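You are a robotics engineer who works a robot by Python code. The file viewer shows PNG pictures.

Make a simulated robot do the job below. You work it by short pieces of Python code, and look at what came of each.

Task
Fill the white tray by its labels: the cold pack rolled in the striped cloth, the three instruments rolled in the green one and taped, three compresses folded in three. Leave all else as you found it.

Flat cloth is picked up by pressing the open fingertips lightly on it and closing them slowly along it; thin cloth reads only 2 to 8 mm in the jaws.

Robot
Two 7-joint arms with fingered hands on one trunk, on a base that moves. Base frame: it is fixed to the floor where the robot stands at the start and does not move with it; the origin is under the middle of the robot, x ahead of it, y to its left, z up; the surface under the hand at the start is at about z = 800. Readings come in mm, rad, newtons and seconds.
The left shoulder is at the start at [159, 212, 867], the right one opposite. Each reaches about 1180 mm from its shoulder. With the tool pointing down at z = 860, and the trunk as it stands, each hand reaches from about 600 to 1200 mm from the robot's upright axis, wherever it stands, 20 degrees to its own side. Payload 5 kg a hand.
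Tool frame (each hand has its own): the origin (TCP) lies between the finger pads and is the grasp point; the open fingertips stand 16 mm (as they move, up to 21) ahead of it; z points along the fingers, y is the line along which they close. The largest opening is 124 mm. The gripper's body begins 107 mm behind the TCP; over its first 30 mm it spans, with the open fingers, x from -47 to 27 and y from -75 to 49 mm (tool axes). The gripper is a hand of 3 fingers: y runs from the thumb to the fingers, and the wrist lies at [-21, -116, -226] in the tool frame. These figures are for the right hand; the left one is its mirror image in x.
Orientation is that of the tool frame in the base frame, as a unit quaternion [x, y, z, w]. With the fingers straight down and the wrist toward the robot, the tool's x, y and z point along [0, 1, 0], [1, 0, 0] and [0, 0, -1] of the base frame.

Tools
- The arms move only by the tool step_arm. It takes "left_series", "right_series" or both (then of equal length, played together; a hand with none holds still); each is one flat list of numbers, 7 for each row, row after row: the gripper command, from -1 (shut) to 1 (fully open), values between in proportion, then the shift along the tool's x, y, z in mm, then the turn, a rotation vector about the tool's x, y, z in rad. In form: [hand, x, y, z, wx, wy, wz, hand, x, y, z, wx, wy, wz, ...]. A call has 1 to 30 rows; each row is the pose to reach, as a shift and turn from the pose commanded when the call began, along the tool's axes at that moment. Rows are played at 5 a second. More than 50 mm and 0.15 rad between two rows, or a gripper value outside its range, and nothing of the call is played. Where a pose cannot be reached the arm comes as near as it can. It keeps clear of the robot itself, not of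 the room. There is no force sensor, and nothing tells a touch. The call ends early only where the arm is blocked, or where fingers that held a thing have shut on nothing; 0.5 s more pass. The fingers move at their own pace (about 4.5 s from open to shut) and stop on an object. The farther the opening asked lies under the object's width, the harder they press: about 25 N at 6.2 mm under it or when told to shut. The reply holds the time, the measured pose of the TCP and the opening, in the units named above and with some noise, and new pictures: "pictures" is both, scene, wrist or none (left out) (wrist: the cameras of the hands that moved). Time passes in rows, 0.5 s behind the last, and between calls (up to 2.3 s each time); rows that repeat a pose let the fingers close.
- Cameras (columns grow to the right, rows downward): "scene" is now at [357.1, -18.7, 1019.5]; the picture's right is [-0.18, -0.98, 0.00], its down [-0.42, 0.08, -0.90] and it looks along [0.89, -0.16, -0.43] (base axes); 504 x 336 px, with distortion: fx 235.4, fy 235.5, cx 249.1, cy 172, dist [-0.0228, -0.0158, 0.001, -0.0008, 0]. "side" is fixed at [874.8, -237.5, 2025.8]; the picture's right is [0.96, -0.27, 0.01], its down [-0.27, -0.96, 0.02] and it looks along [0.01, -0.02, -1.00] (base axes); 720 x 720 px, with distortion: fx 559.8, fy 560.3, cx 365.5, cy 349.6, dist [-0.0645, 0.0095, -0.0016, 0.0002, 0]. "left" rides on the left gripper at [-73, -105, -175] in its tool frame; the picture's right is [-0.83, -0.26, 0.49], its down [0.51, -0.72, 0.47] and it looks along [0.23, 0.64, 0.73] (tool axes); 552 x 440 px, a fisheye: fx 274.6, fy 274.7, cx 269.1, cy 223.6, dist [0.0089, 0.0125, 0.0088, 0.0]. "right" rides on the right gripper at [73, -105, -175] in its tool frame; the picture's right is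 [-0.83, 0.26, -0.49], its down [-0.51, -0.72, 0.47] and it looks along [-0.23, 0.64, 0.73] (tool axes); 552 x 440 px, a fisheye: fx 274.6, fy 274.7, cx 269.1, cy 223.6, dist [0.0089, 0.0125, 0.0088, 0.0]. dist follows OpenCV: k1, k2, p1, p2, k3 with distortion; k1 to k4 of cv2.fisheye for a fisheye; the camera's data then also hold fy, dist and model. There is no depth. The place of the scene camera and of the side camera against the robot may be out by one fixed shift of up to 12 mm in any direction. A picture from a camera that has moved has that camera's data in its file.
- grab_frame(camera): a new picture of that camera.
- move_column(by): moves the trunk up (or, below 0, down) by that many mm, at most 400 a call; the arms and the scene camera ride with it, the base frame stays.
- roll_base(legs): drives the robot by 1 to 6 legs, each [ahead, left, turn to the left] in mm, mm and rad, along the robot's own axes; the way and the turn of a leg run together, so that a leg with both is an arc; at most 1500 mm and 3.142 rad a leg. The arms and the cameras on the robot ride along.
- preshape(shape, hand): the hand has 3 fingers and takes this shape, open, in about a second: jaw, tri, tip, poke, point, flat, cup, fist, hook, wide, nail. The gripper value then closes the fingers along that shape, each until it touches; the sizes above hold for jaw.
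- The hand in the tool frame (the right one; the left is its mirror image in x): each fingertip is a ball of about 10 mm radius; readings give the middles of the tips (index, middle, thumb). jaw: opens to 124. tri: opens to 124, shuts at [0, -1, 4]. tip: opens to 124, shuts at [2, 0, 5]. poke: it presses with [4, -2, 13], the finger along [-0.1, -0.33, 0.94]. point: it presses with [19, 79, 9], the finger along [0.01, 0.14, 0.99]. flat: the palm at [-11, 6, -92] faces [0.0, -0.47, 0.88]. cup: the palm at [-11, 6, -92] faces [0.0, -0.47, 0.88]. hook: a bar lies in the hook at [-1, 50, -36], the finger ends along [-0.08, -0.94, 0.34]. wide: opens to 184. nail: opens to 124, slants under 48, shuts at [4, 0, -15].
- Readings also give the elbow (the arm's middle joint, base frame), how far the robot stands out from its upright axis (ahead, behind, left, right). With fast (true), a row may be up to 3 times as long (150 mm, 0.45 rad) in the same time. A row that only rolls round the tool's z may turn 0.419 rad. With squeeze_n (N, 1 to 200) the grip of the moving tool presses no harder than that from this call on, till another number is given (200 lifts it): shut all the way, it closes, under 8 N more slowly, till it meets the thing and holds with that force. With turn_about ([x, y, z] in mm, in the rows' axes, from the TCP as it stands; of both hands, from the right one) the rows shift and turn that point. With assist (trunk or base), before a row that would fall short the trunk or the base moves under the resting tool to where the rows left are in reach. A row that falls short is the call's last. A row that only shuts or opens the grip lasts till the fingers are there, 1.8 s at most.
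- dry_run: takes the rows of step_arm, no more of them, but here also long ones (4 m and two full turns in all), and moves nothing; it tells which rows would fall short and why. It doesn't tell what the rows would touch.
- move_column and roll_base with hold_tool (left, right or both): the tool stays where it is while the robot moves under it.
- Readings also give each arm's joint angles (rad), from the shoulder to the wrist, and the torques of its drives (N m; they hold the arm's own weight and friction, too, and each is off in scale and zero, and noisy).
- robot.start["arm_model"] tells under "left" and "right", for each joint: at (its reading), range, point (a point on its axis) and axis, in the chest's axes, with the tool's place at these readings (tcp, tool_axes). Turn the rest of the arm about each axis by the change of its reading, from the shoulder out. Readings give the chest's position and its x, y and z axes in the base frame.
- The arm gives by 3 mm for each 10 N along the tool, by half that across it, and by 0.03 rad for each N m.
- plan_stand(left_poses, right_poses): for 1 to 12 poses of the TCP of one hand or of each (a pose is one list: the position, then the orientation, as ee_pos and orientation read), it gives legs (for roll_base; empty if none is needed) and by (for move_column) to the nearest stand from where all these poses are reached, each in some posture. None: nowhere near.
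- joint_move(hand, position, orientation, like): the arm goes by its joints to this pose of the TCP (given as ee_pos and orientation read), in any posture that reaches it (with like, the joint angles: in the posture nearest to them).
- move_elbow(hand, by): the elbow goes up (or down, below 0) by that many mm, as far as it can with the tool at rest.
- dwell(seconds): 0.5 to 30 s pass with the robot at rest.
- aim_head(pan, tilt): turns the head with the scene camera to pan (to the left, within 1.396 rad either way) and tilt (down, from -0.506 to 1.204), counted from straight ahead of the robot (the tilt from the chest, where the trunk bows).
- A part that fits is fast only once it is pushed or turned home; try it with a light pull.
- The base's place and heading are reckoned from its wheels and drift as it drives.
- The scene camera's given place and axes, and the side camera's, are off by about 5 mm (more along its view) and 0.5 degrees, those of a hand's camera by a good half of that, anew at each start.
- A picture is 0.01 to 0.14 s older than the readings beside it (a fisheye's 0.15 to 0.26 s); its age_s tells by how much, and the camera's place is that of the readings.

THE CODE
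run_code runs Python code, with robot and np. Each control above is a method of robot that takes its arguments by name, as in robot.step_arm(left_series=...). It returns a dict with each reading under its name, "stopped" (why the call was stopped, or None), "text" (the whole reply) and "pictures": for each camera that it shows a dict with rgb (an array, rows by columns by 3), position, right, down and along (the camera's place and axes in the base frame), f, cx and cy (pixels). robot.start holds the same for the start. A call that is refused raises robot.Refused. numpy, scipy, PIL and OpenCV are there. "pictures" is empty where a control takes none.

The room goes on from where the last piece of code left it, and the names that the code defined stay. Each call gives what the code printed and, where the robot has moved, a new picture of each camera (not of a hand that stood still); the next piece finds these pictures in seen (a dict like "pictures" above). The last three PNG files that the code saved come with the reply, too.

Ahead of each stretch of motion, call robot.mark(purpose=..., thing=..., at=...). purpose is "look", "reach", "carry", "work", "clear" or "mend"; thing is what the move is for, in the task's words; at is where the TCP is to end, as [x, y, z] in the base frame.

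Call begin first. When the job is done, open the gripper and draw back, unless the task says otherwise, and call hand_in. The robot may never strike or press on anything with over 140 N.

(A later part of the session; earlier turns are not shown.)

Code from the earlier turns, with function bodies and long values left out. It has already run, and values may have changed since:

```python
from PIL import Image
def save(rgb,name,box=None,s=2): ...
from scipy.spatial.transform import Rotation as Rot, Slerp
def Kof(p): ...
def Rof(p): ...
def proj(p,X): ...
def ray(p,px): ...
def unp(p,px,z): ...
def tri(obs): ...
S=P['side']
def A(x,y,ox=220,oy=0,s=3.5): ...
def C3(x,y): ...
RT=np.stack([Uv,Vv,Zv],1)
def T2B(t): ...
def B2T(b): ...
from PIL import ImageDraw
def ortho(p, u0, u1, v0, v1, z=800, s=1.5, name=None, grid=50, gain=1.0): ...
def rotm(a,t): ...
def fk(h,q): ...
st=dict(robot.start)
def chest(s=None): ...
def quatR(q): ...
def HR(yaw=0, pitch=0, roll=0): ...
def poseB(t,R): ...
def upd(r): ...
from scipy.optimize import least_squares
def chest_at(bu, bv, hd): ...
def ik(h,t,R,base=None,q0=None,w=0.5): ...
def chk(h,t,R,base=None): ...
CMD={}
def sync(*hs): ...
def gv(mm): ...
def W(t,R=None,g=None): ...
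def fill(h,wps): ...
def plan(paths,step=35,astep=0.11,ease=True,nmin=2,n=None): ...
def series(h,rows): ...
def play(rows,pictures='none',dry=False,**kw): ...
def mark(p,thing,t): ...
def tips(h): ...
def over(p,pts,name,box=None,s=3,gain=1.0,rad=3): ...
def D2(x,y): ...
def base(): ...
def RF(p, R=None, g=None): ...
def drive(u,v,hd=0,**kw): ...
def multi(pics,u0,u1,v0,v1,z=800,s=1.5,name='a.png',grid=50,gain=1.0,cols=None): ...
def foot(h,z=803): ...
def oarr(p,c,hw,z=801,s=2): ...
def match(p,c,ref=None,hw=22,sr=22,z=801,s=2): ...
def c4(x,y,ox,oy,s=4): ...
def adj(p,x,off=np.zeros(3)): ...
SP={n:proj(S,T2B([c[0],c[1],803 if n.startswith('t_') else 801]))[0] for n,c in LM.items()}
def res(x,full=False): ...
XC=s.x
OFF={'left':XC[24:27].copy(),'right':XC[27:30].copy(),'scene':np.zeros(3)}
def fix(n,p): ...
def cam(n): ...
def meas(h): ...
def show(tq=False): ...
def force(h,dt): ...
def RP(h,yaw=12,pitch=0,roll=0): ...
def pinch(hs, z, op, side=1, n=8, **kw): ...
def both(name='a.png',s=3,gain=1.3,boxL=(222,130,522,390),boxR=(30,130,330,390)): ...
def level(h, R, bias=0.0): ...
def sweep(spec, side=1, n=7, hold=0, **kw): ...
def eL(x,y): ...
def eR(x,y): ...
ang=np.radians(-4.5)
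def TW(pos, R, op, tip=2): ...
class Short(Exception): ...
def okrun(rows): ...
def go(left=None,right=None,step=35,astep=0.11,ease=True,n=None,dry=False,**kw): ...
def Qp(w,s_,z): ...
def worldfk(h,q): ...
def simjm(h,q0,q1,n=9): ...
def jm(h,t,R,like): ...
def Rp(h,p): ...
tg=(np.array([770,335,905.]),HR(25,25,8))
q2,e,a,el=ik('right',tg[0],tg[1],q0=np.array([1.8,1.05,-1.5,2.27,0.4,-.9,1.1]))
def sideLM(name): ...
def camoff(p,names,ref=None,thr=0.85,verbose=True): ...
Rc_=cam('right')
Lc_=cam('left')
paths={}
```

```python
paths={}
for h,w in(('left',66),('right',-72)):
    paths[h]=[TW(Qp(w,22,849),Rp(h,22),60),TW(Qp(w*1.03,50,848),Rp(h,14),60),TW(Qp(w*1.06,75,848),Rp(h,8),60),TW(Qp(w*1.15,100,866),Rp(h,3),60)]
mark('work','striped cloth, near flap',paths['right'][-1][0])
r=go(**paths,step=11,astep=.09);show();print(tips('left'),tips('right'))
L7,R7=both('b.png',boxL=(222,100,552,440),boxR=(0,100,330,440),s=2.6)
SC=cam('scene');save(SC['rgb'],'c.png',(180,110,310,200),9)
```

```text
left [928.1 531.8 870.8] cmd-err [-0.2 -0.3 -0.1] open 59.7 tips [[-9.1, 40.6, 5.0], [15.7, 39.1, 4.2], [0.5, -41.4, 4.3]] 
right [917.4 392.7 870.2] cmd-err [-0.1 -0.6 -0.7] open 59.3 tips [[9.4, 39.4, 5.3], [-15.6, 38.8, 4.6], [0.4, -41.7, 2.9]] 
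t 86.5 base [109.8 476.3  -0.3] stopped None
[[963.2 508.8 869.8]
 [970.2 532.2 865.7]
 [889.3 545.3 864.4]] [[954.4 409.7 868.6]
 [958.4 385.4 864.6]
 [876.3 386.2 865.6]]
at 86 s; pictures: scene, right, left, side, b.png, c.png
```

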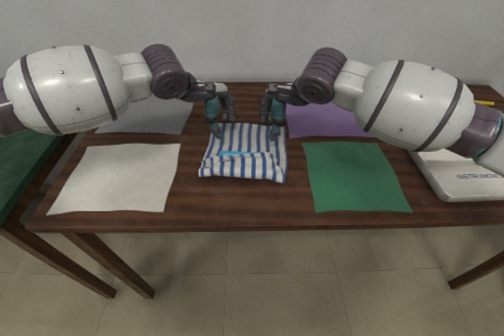

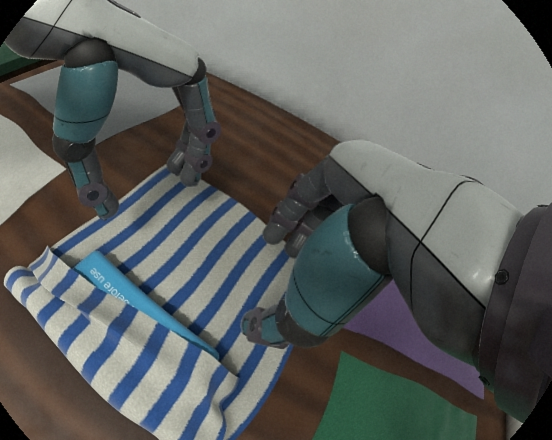

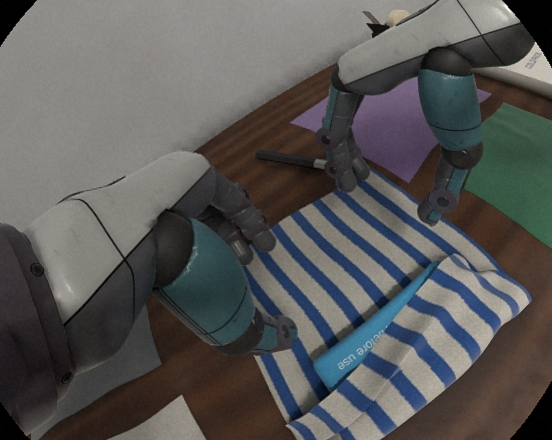

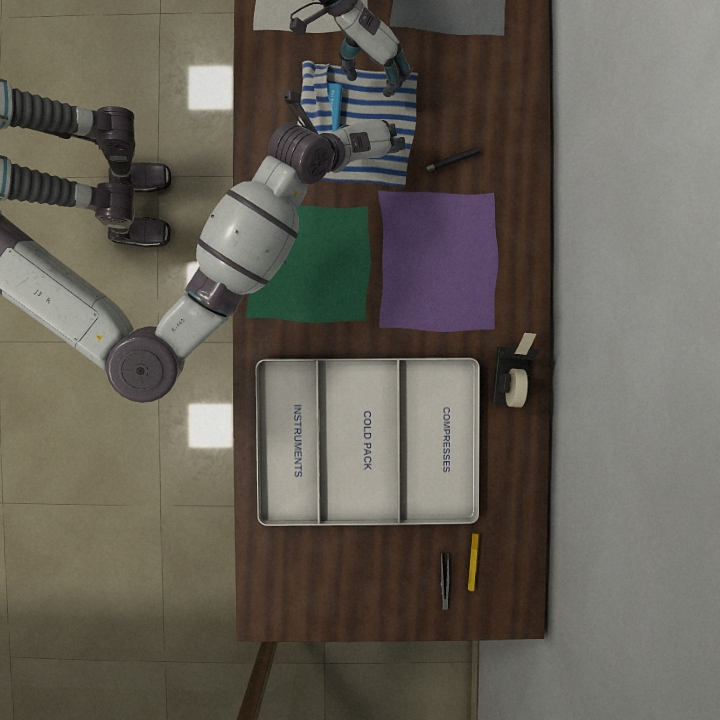

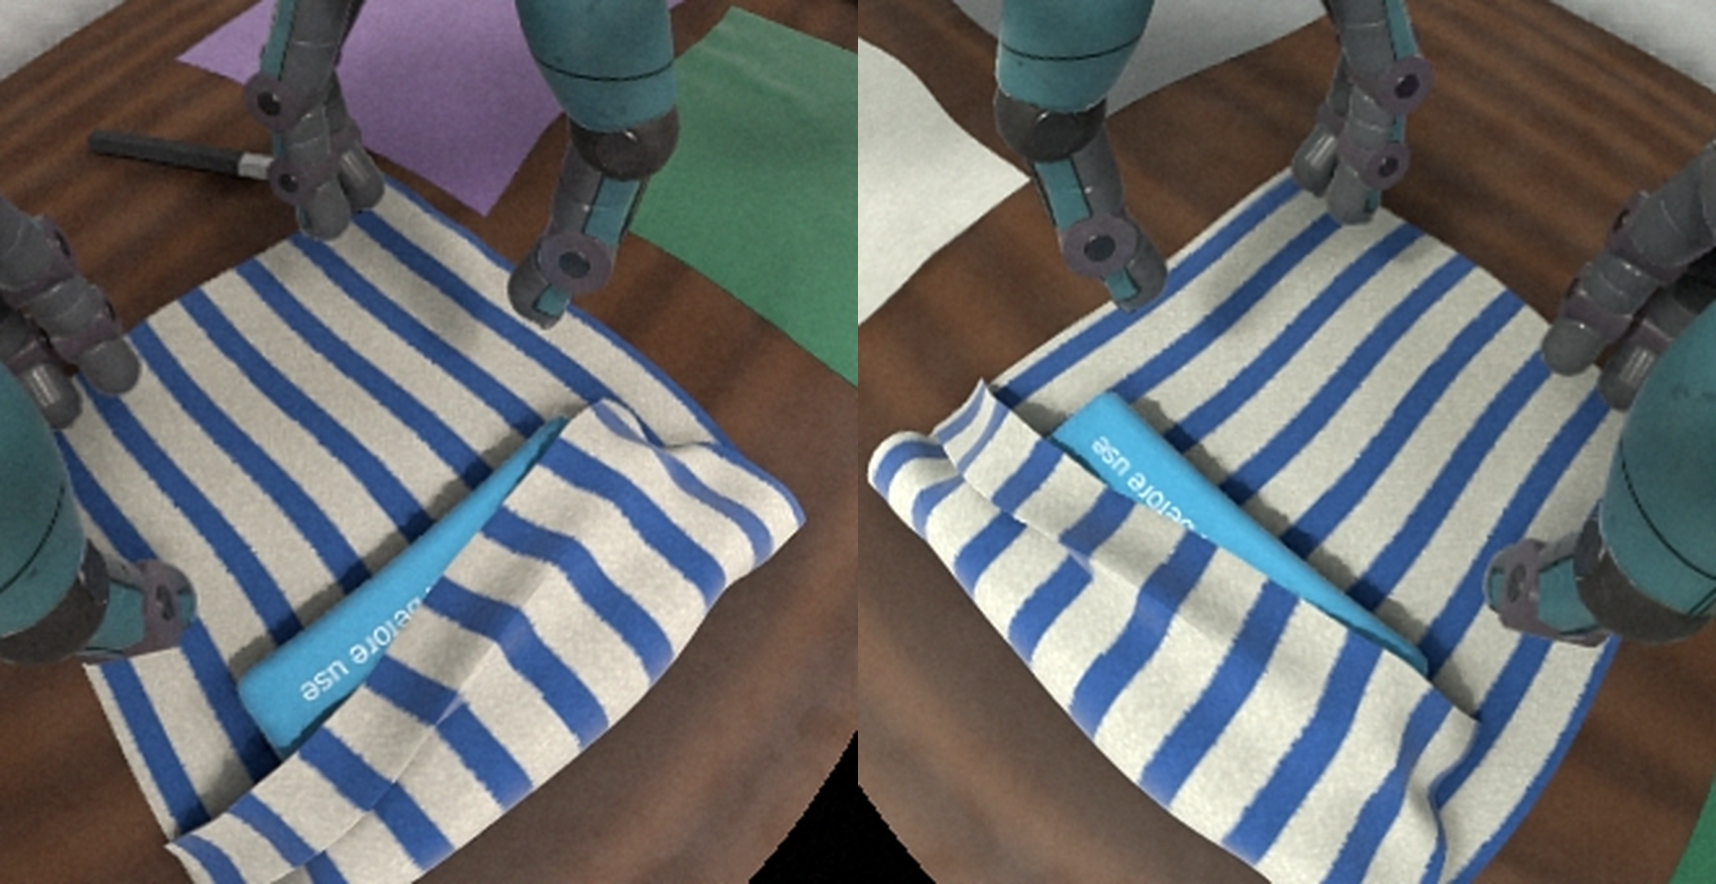

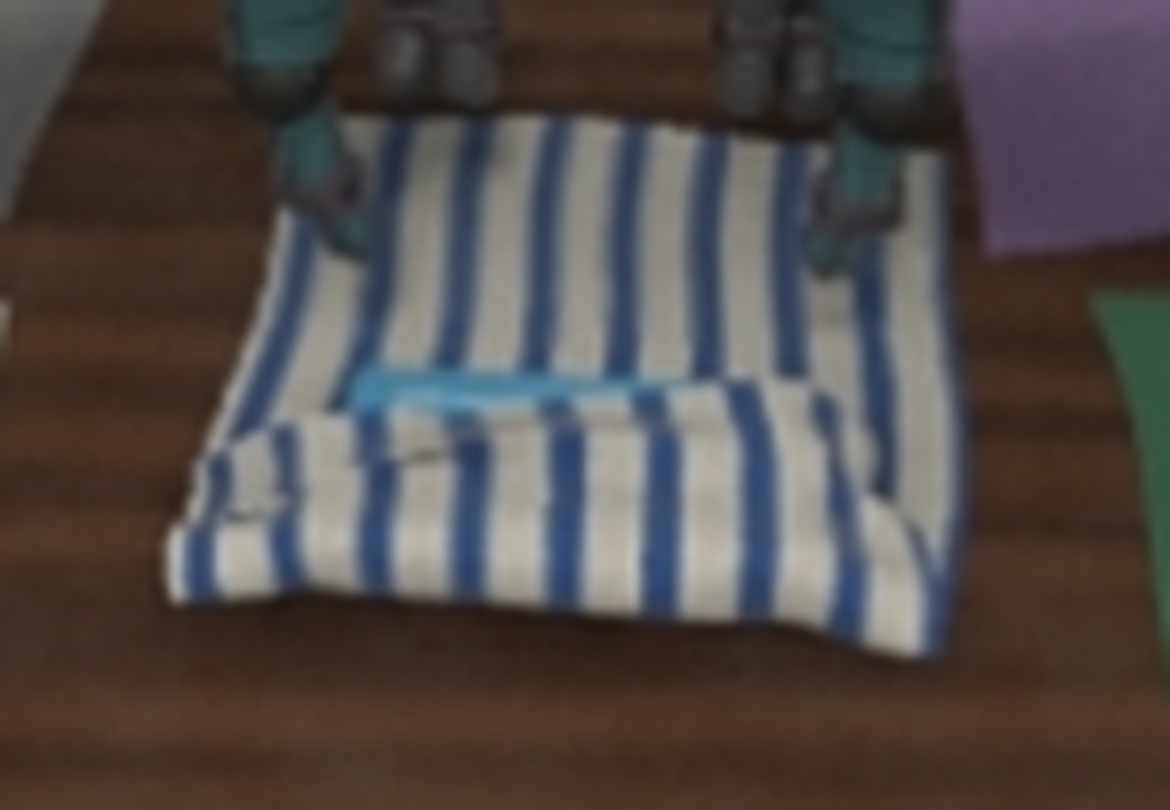

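```python
SD=cam('side')
names=['g0','g1','g2','g3','p0','p1','p2','p3','w2','w3','y2','y3']
print(camoff(L7,names));print(camoff(R7,names))
multi([L7,R7,SD],740,1080,290,720,z=802,s=1.5,cols=3,gain=1.2,name='c.png',grid=20)
over(R7,np.r_[tips('right'),tips('left')],'a.png',box=(50,110,350,370),s=4,gain=1.5);over(L7,np.r_[tips('right'),tips('left')],'b.png',box=(202,110,502,370),s=4,gain=1.5)
```

```text
[('p0', [0.20000000298023224, -1.0]), ('p1', [0.800000011920929, 0.8999999761581421]), ('p3', [-0.8999999761581421, 2.9000000953674316]), ('w2', [-0.4000000059604645, 2.0999999046325684]), ('y3', [-0.4000000059604645, 2.299999952316284])]
[ 0.9 -1.4 -1.1]
[('g1', [-3.0, -5.900000095367432]), ('p3', [-1.600000023841858, -14.5]), ('w2', [-2.200000047683716, -8.600000381469727])]
[2.5 7.4 0.4]
at 86 s; pictures: c.png, a.png, b.png
```

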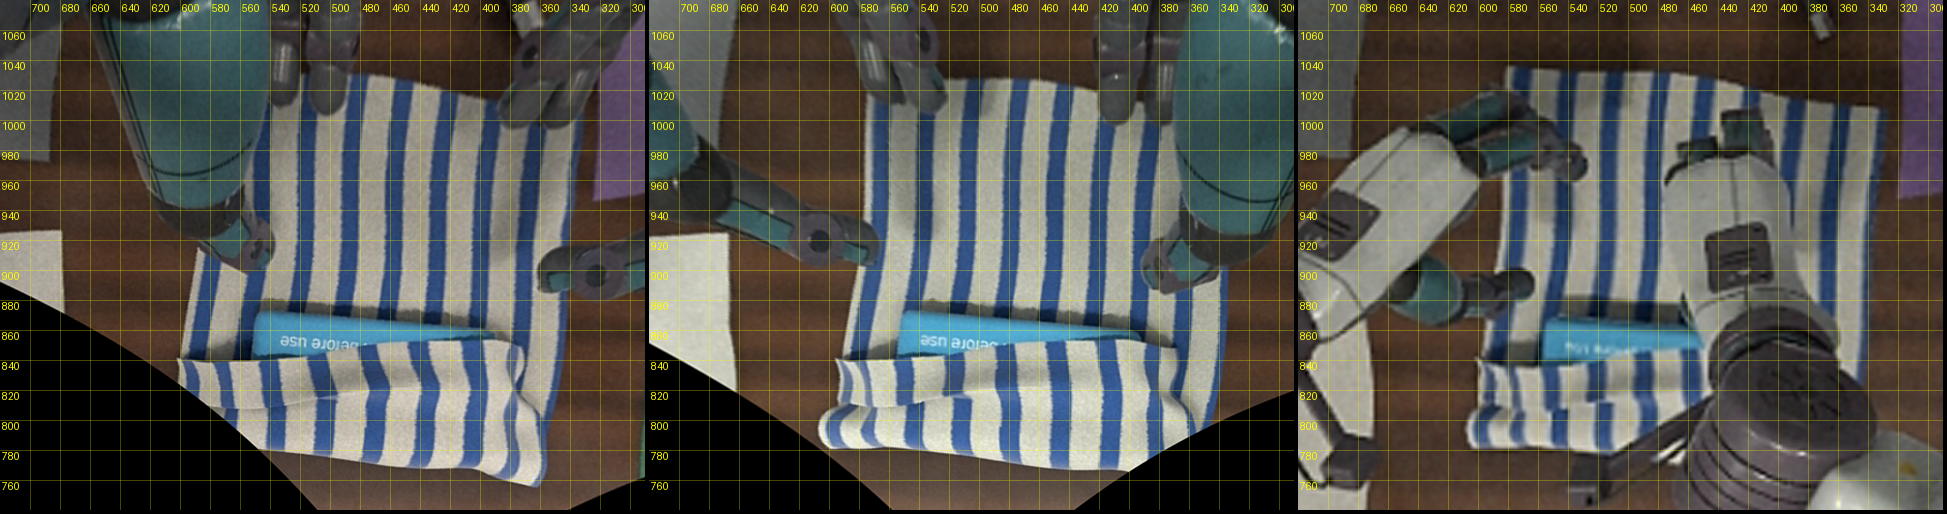

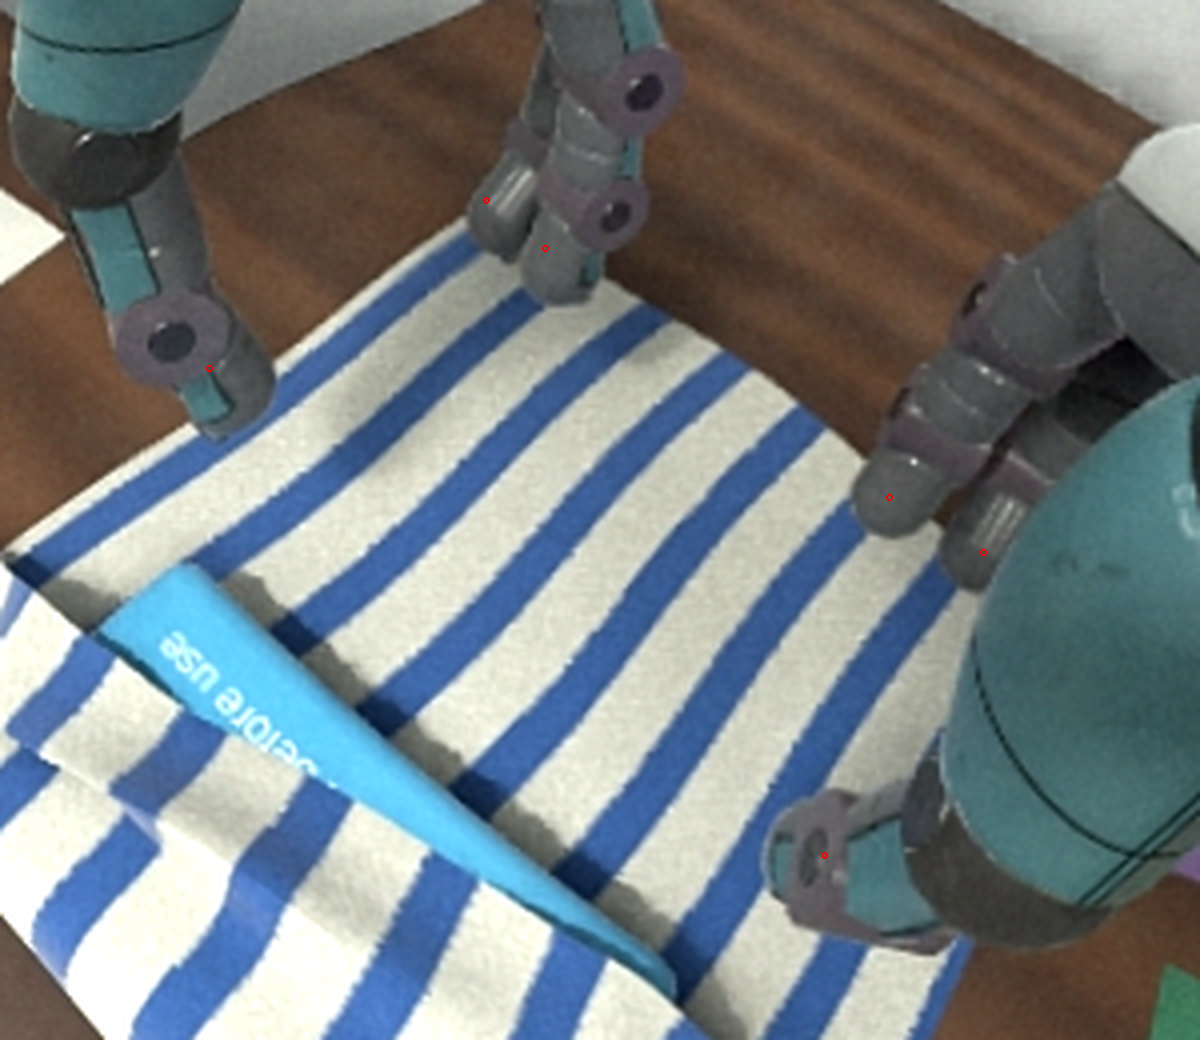

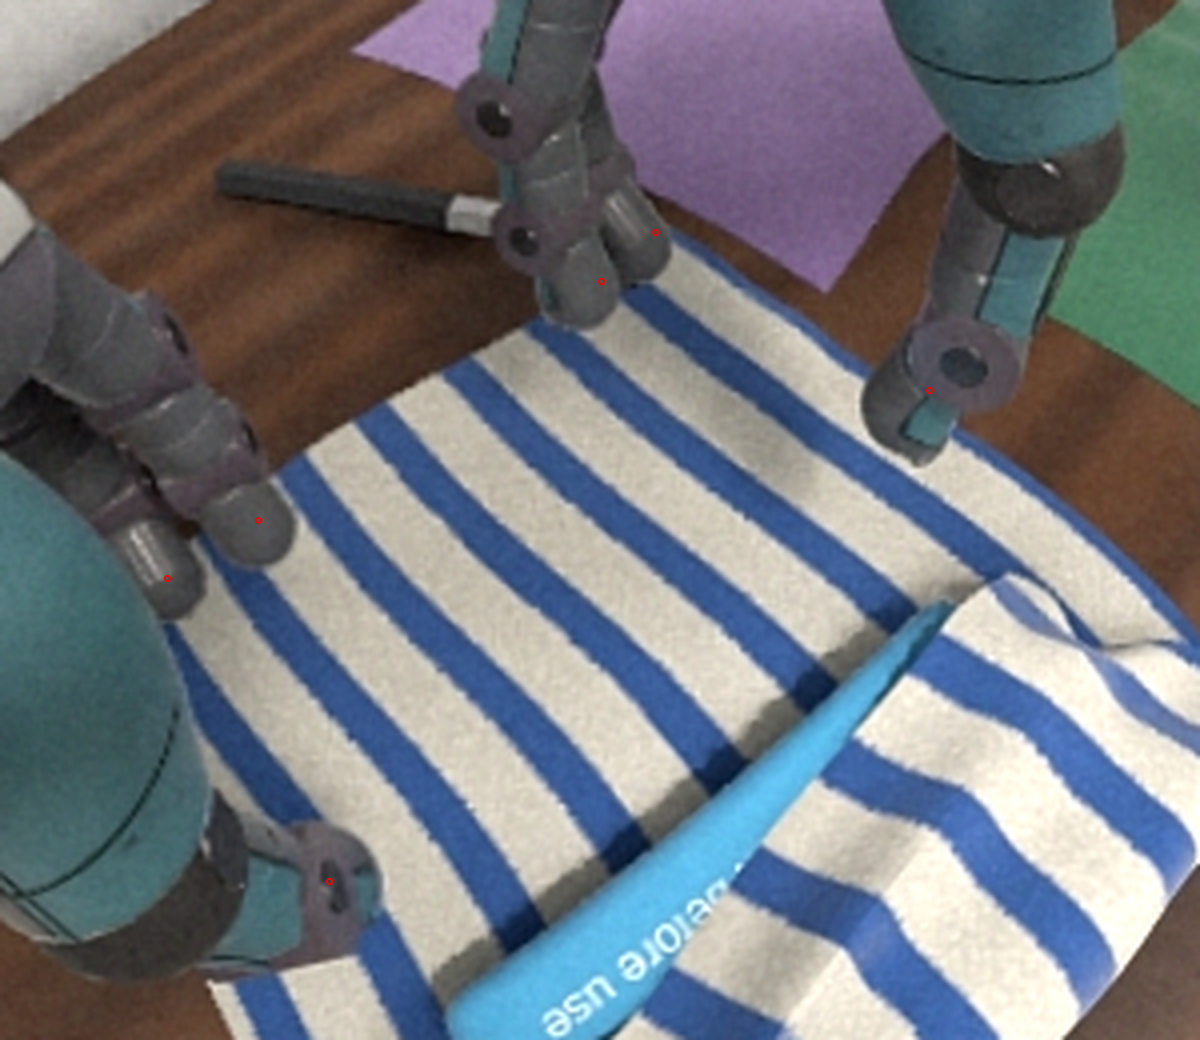

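```python
OFF['right']=OFF['right']+np.array([2.5,7.4,0.4]);sync()
mark('reach','striped cloth, far edge',[969,376,826])
r=go(left=[W([975,545,855],HR(-15,2.5,-3),gv(54)),W([991,549,827],HR(-15,2.5),gv(52))],right=[W([958,382,855],HR(8,2.5,3),gv(54)),W([969,376,827],HR(7,2.5),gv(52))],step=20);show();print(tips('left'),tips('right'))
L7,R7=both('b.png',boxL=(222,100,522,400),boxR=(30,100,330,400),s=2.8)
def mapview(pics,u0,u1,v0,v1,z=802,s=2.4,name='c.png',pts=None,grid=20,gain=1.2,cols=None):
    multi(pics,u0,u1,v0,v1,z=z,s=s,name=name,grid=grid,gain=gain,cols=cols)
    if pts is not None:
        im=Image.open(name);d=ImageDraw.Draw(im);w=int((v1-v0)*s)+4;hh=int((u1-u0)*s)+4;cols=cols or len(pics)
        for i in range(len(pics)):
            for p in pts:
                x=(v1-p[1])*s+w*(i%cols);y=(u1-p[0])*s+hh*(i//cols);d.ellipse([x-4,y-4,x+4,y+4],outline=(255,0,0),width=2)
        im.save(name)
mapview([L7,R7],880,1080,300,620,pts=np.r_[tips('left'),tips('right')],s=2.6)
```

```text
left [991.3 548.9 826.3] cmd-err [ 0.3 -0.1 -0.7] open 52.8 tips [[-8.9, 36.0, 4.4], [14.3, 35.9, 3.2], [0.0, -37.4, 2.7]] 
right [970.  376.8 827.1] cmd-err [1.  0.8 0.1] open 52.8 tips [[9.5, 35.9, 5.3], [-15.5, 35.8, 5.1], [-0.1, -37.5, 3.1]] 
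t 88.1 base [109.8 476.3  -0.3] stopped None
[[1023.9  530.9  823.5]
 [1029.7  553.4  824.5]
 [ 955.3  558.4  822.1]] [[1004.7  390.7  823.5]
 [1007.6  365.9  823.6]
 [ 933.   372.1  822.4]]
at 88 s; pictures: scene, right, left, side, b.png, c.png
```

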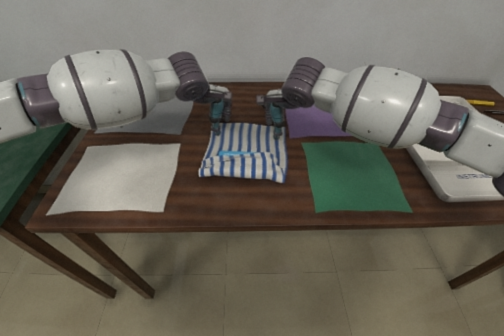

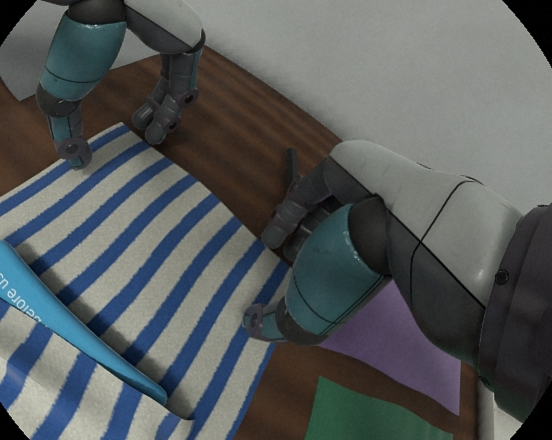

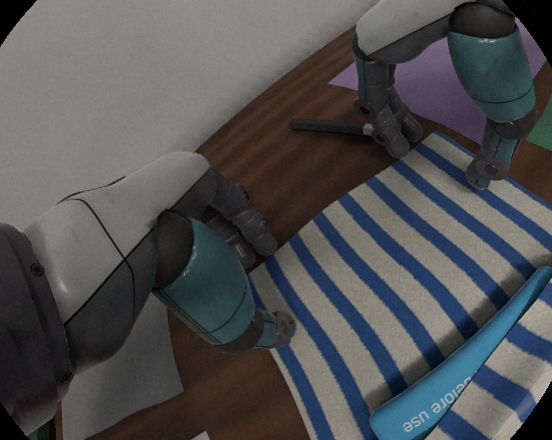

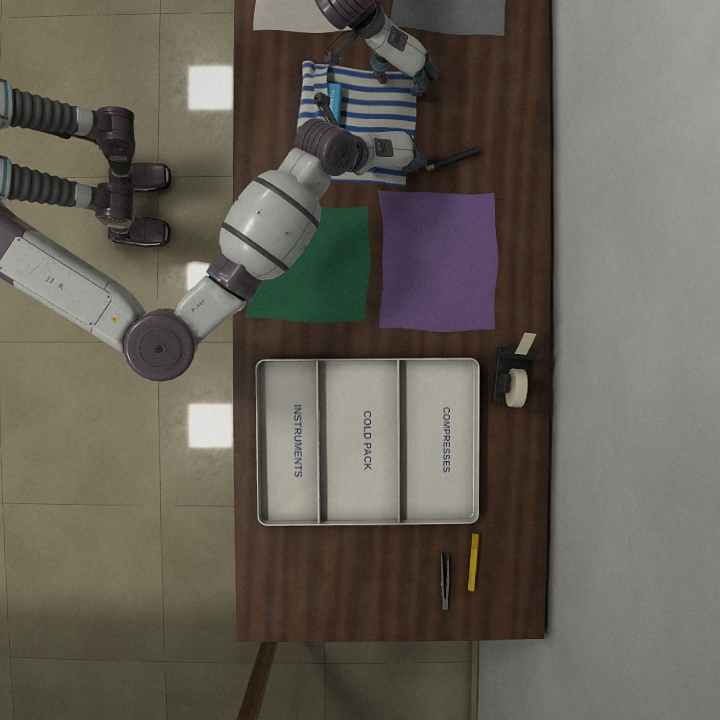

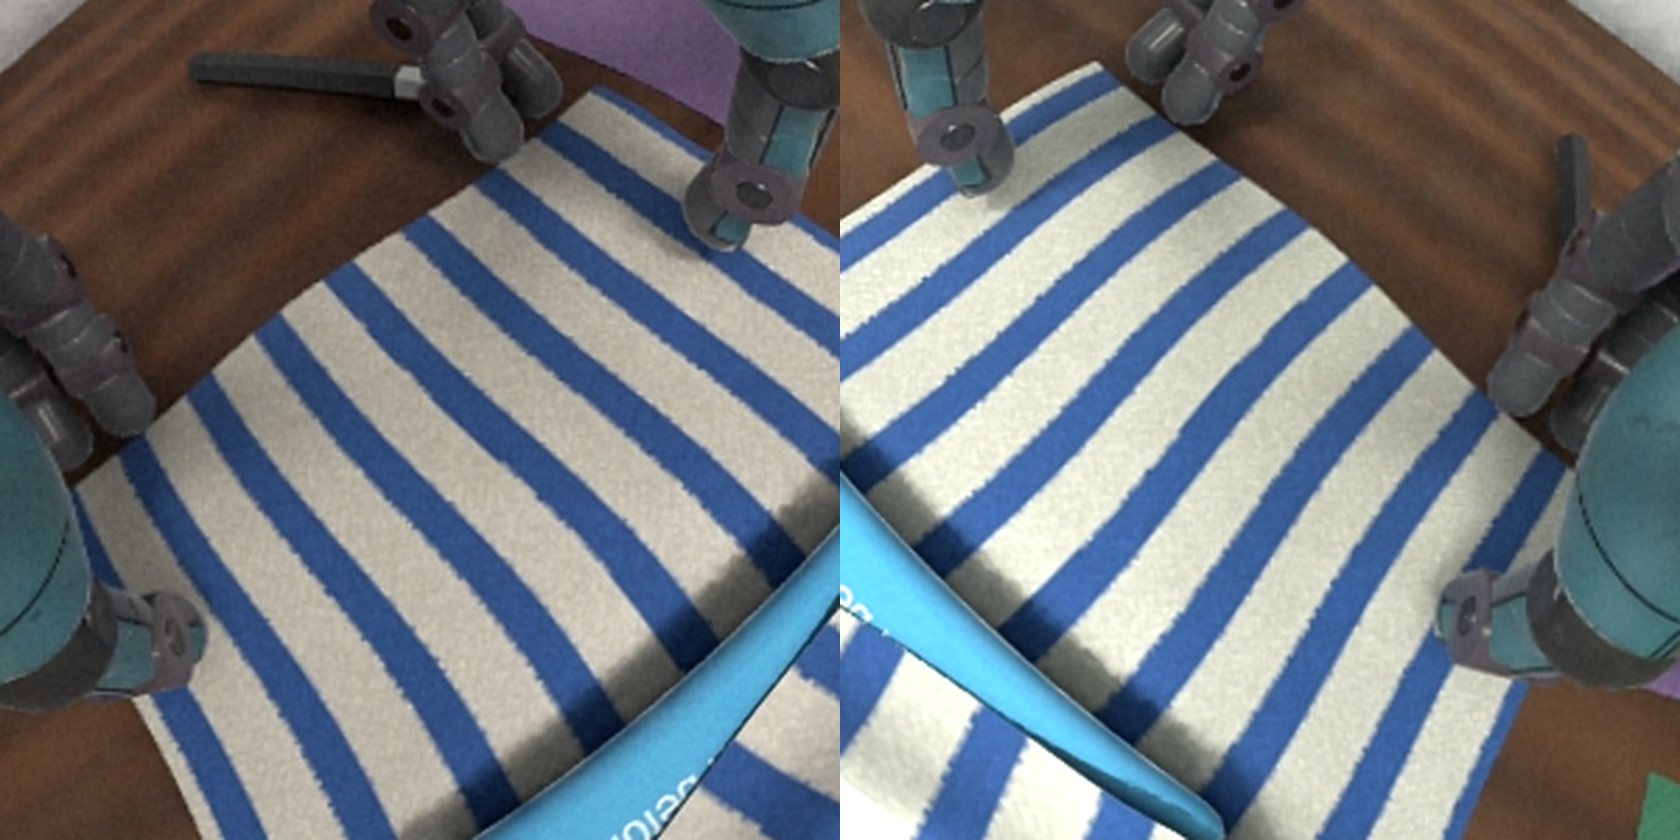

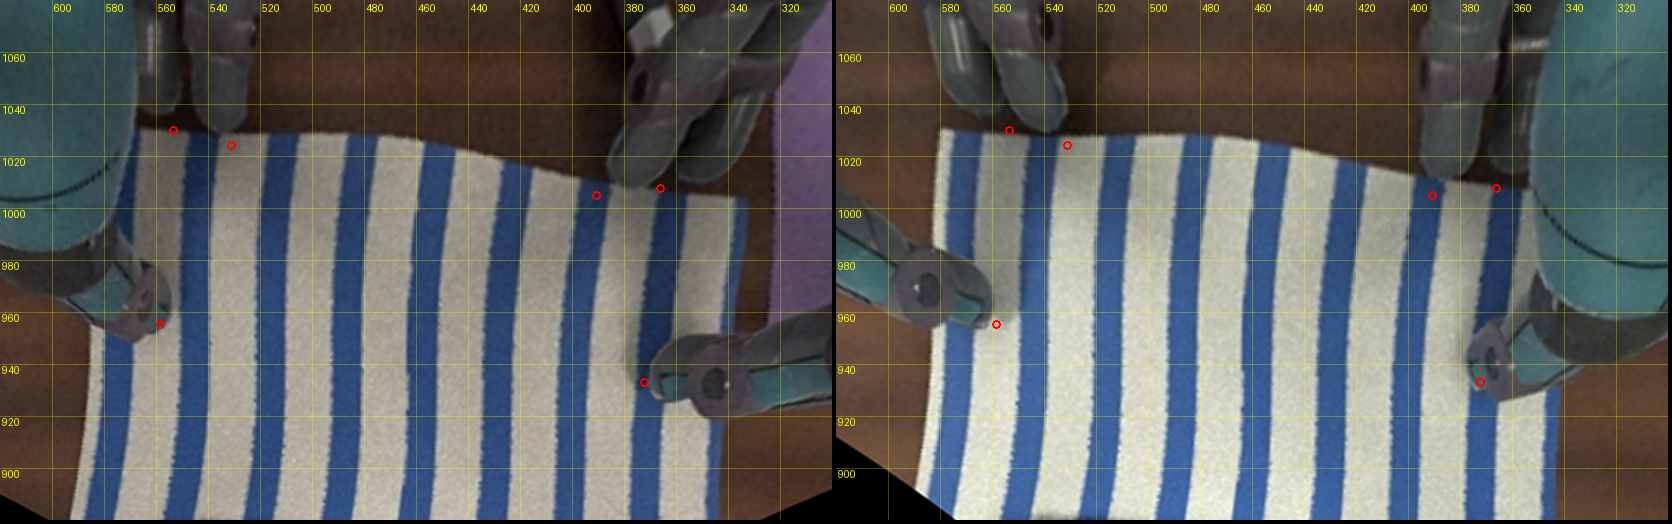

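```python
mark('work','striped cloth, far edge',[945,373,813])
Rl=level('left',CMD['left'][1],1.0);Rr=level('right',CMD['right'][1],1.0)
r=go(left=[W([986,549,812.5],Rl)],right=[W([964,375,812],Rr)],n=4);show();print(tips('left'),tips('right'))
r=sweep({'left':(52,28,812.5),'right':(52,28,812)},side=-1.0,n=7);show();print(tips('left'),tips('right'))
L7,R7=both('b.png',boxL=(222,100,522,400),boxR=(30,100,330,400),s=2.8)
```

```text
left [986.1 548.9 816.4] cmd-err [ 0.1 -0.1  3.9] open 52.8 tips [[-8.9, 36.0, 4.4], [14.3, 35.9, 3.2], [0.9, -34.9, 3.2]] 
right [964.3 375.3 817.6] cmd-err [0.3 0.3 5.6] open 51.7 tips [[9.5, 35.9, 5.3], [-15.5, 35.8, 5.1], [-0.1, -35.1, 3.2]] 
t 89.3 base [109.9 476.3  -0.3] stopped None
[[1018.6  530.7  813.5]
 [1024.5  553.2  813.4]
 [ 952.6  558.5  812.2]] [[ 998.9  389.3  814. ]
 [1001.9  364.4  813.9]
 [ 929.6  371.   813. ]]
left [974.4 552.  815.9] cmd-err [ 0.  -0.1  3.4] open 26.2 tips [[-8.0, 23.2, 5.6], [15.2, 21.9, 4.4], [-0.3, -21.0, 1.8]] 
right [952.6 374.  815.8] cmd-err [0.5 0.4 3.8] open 29.3 tips [[8.2, 22.2, 5.2], [-14.4, 24.6, 3.4], [0.7, -19.1, 1.8]] 
t 91.2 base [109.8 476.3  -0.3] stopped None
[[994.9 538.  811.5]
 [999.6 560.8 811.5]
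 [954.1 556.9 813.4]] [[973.9 384.9 811.8]
 [978.9 362.7 813.4]
 [933.7 372.4 813.2]]
at 92 s; pictures: scene, right, left, side, b.png
```

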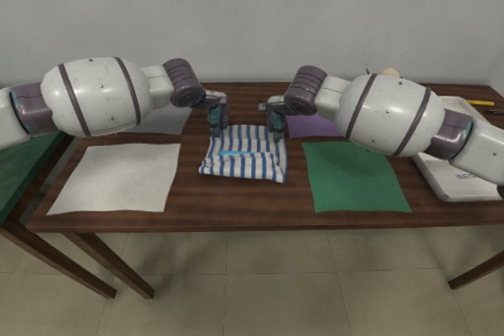

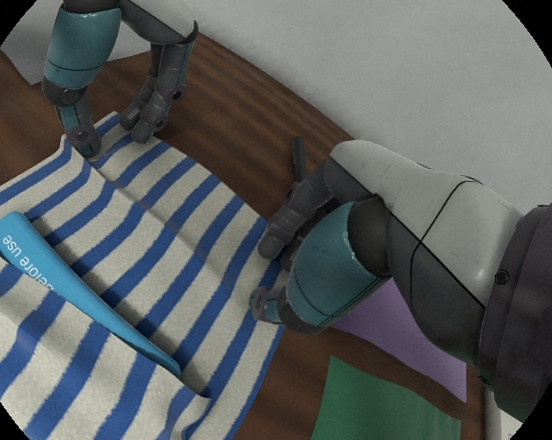

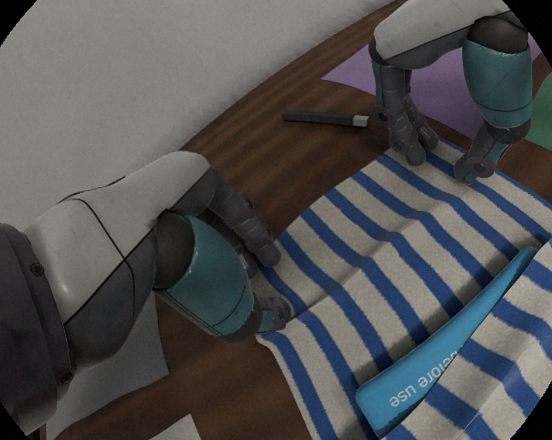

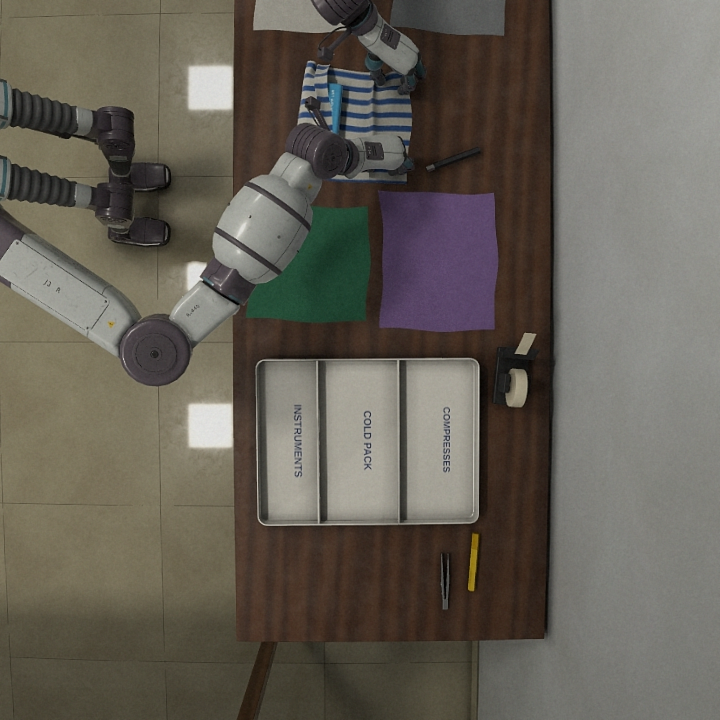

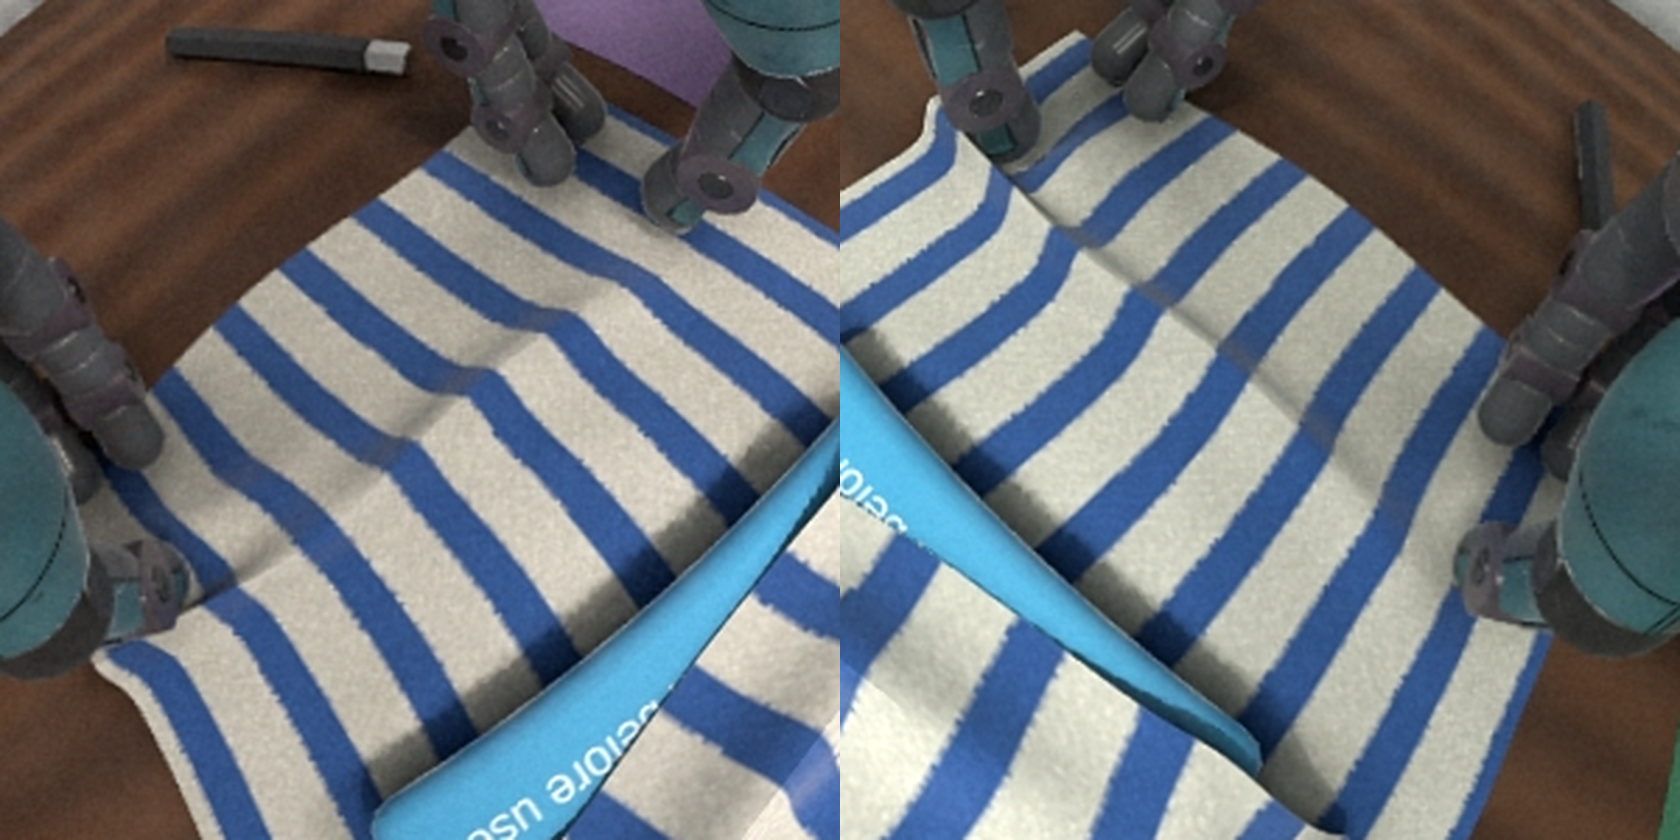

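```python
def pinch_rows(h,anchor,yaw,o0,o1,z,side,n,off=3.3,roll=0.0,pitch0=0.0):
    # anchor: (u,v) of the digit that stays (thumb if side<0, fingers if side>0); z: commanded TCP height
    rw=[];yv=np.array([np.cos(np.radians(yaw)),np.sin(np.radians(yaw)),0])
    for i in range(1,n+1):
        o=o0+(o1-o0)*i/n;sp=o+20
        R=rotm([0,0,1],np.radians(yaw))@HR(0,pitch0+np.degrees(np.arctan(off/max(sp,30))),roll)
        p=np.array([anchor[0],anchor[1],z])-side*yv*sp/2
        rw.append((p,R,gv(o)))
    return rw
mark('mend','striped cloth, far edge',[964,375,813])
A_={'left':(951,558),'right':(928,371)};Y_={'left':-15,'right':7}
rows={'left':pinch_rows('left',A_['left'],-15,28,52,814,-1,6,off=1.5),'right':pinch_rows('right',A_['right'],7,28,52,822,-1,6,off=2)}
for h in rows:
    rows[h]+=[pinch_rows(h,A_[h],Y_[h],52,52,zz,-1,1,off=2.8)[0] for zz in(812,807.5)]
r=play(rows);show(True);print(tips('left'),tips('right'))
L7,R7=both('a.png',boxL=(222,100,522,400),boxR=(30,100,330,400),s=2.8)
r=play({h:pinch_rows(h,A_[h],Y_[h],52,32,807.5,-1,6,off=3.0) for h in rows});show(True);print(tips('left'),tips('right'))
L7,R7=both('b.png',boxL=(222,100,522,400),boxR=(30,100,330,400),s=2.8)
```

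```text
left [984.7 548.2 816.7] cmd-err [-1.1 -0.5  9.2] open 53.6 tips [[-8.2, 34.5, 4.7], [15.8, 35.9, 5.6], [1.3, -40.5, 3.5]] tq [33.71, 0.27, 10.38, 1.33, -0.08, 0.14, -0.25]
right [963.  376.3 816.3] cmd-err [-0.7  0.9  8.8] open 52.4 tips [[8.6, 34.6, 4.8], [-15.9, 36.0, 5.3], [-0.4, -36.9, 2.7]] tq [30.99, 4.61, 12.46, 1.47, 0.0, -0.21, -0.4]
t 93.8 base [109.8 476.3  -0.3] stopped None
[[1016.   531.4  812.9]
 [1023.6  554.2  812.1]
 [ 946.   559.8  812.2]] [[ 996.4  389.1  812.8]
 [1000.8  365.   812.3]
 [ 926.5  371.4  812.3]]
left [977.  550.  815.2] cmd-err [ 0.9 -1.3  7.7] open 30.0 tips [[-7.8, 24.8, 4.6], [14.6, 24.7, 5.2], [-0.8, -17.0, 1.0]] tq [33.74, 1.42, 10.52, 2.18, 0.47, -0.52, -0.37]
right [955.1 375.2 815.9] cmd-err [1.3 1.  8.4] open 30.8 tips [[9.1, 26.5, 5.0], [-16.5, 25.4, 5.3], [1.4, -20.0, 1.7]] tq [29.67, 5.95, 12.0, 2.58, 0.7, -1.03, -0.64]
t 95.5 base [109.9 476.3  -0.3] stopped None
[[ 999.2  536.   812.2]
 [1004.9  557.6  811.4]
 [ 960.5  553.6  813.2]] [[980.5 387.5 812.7]
 [982.6 362.  812.2]
 [935.2 374.1 813. ]]
at 96 s; pictures: scene, right, left, side, a.png, b.png
```

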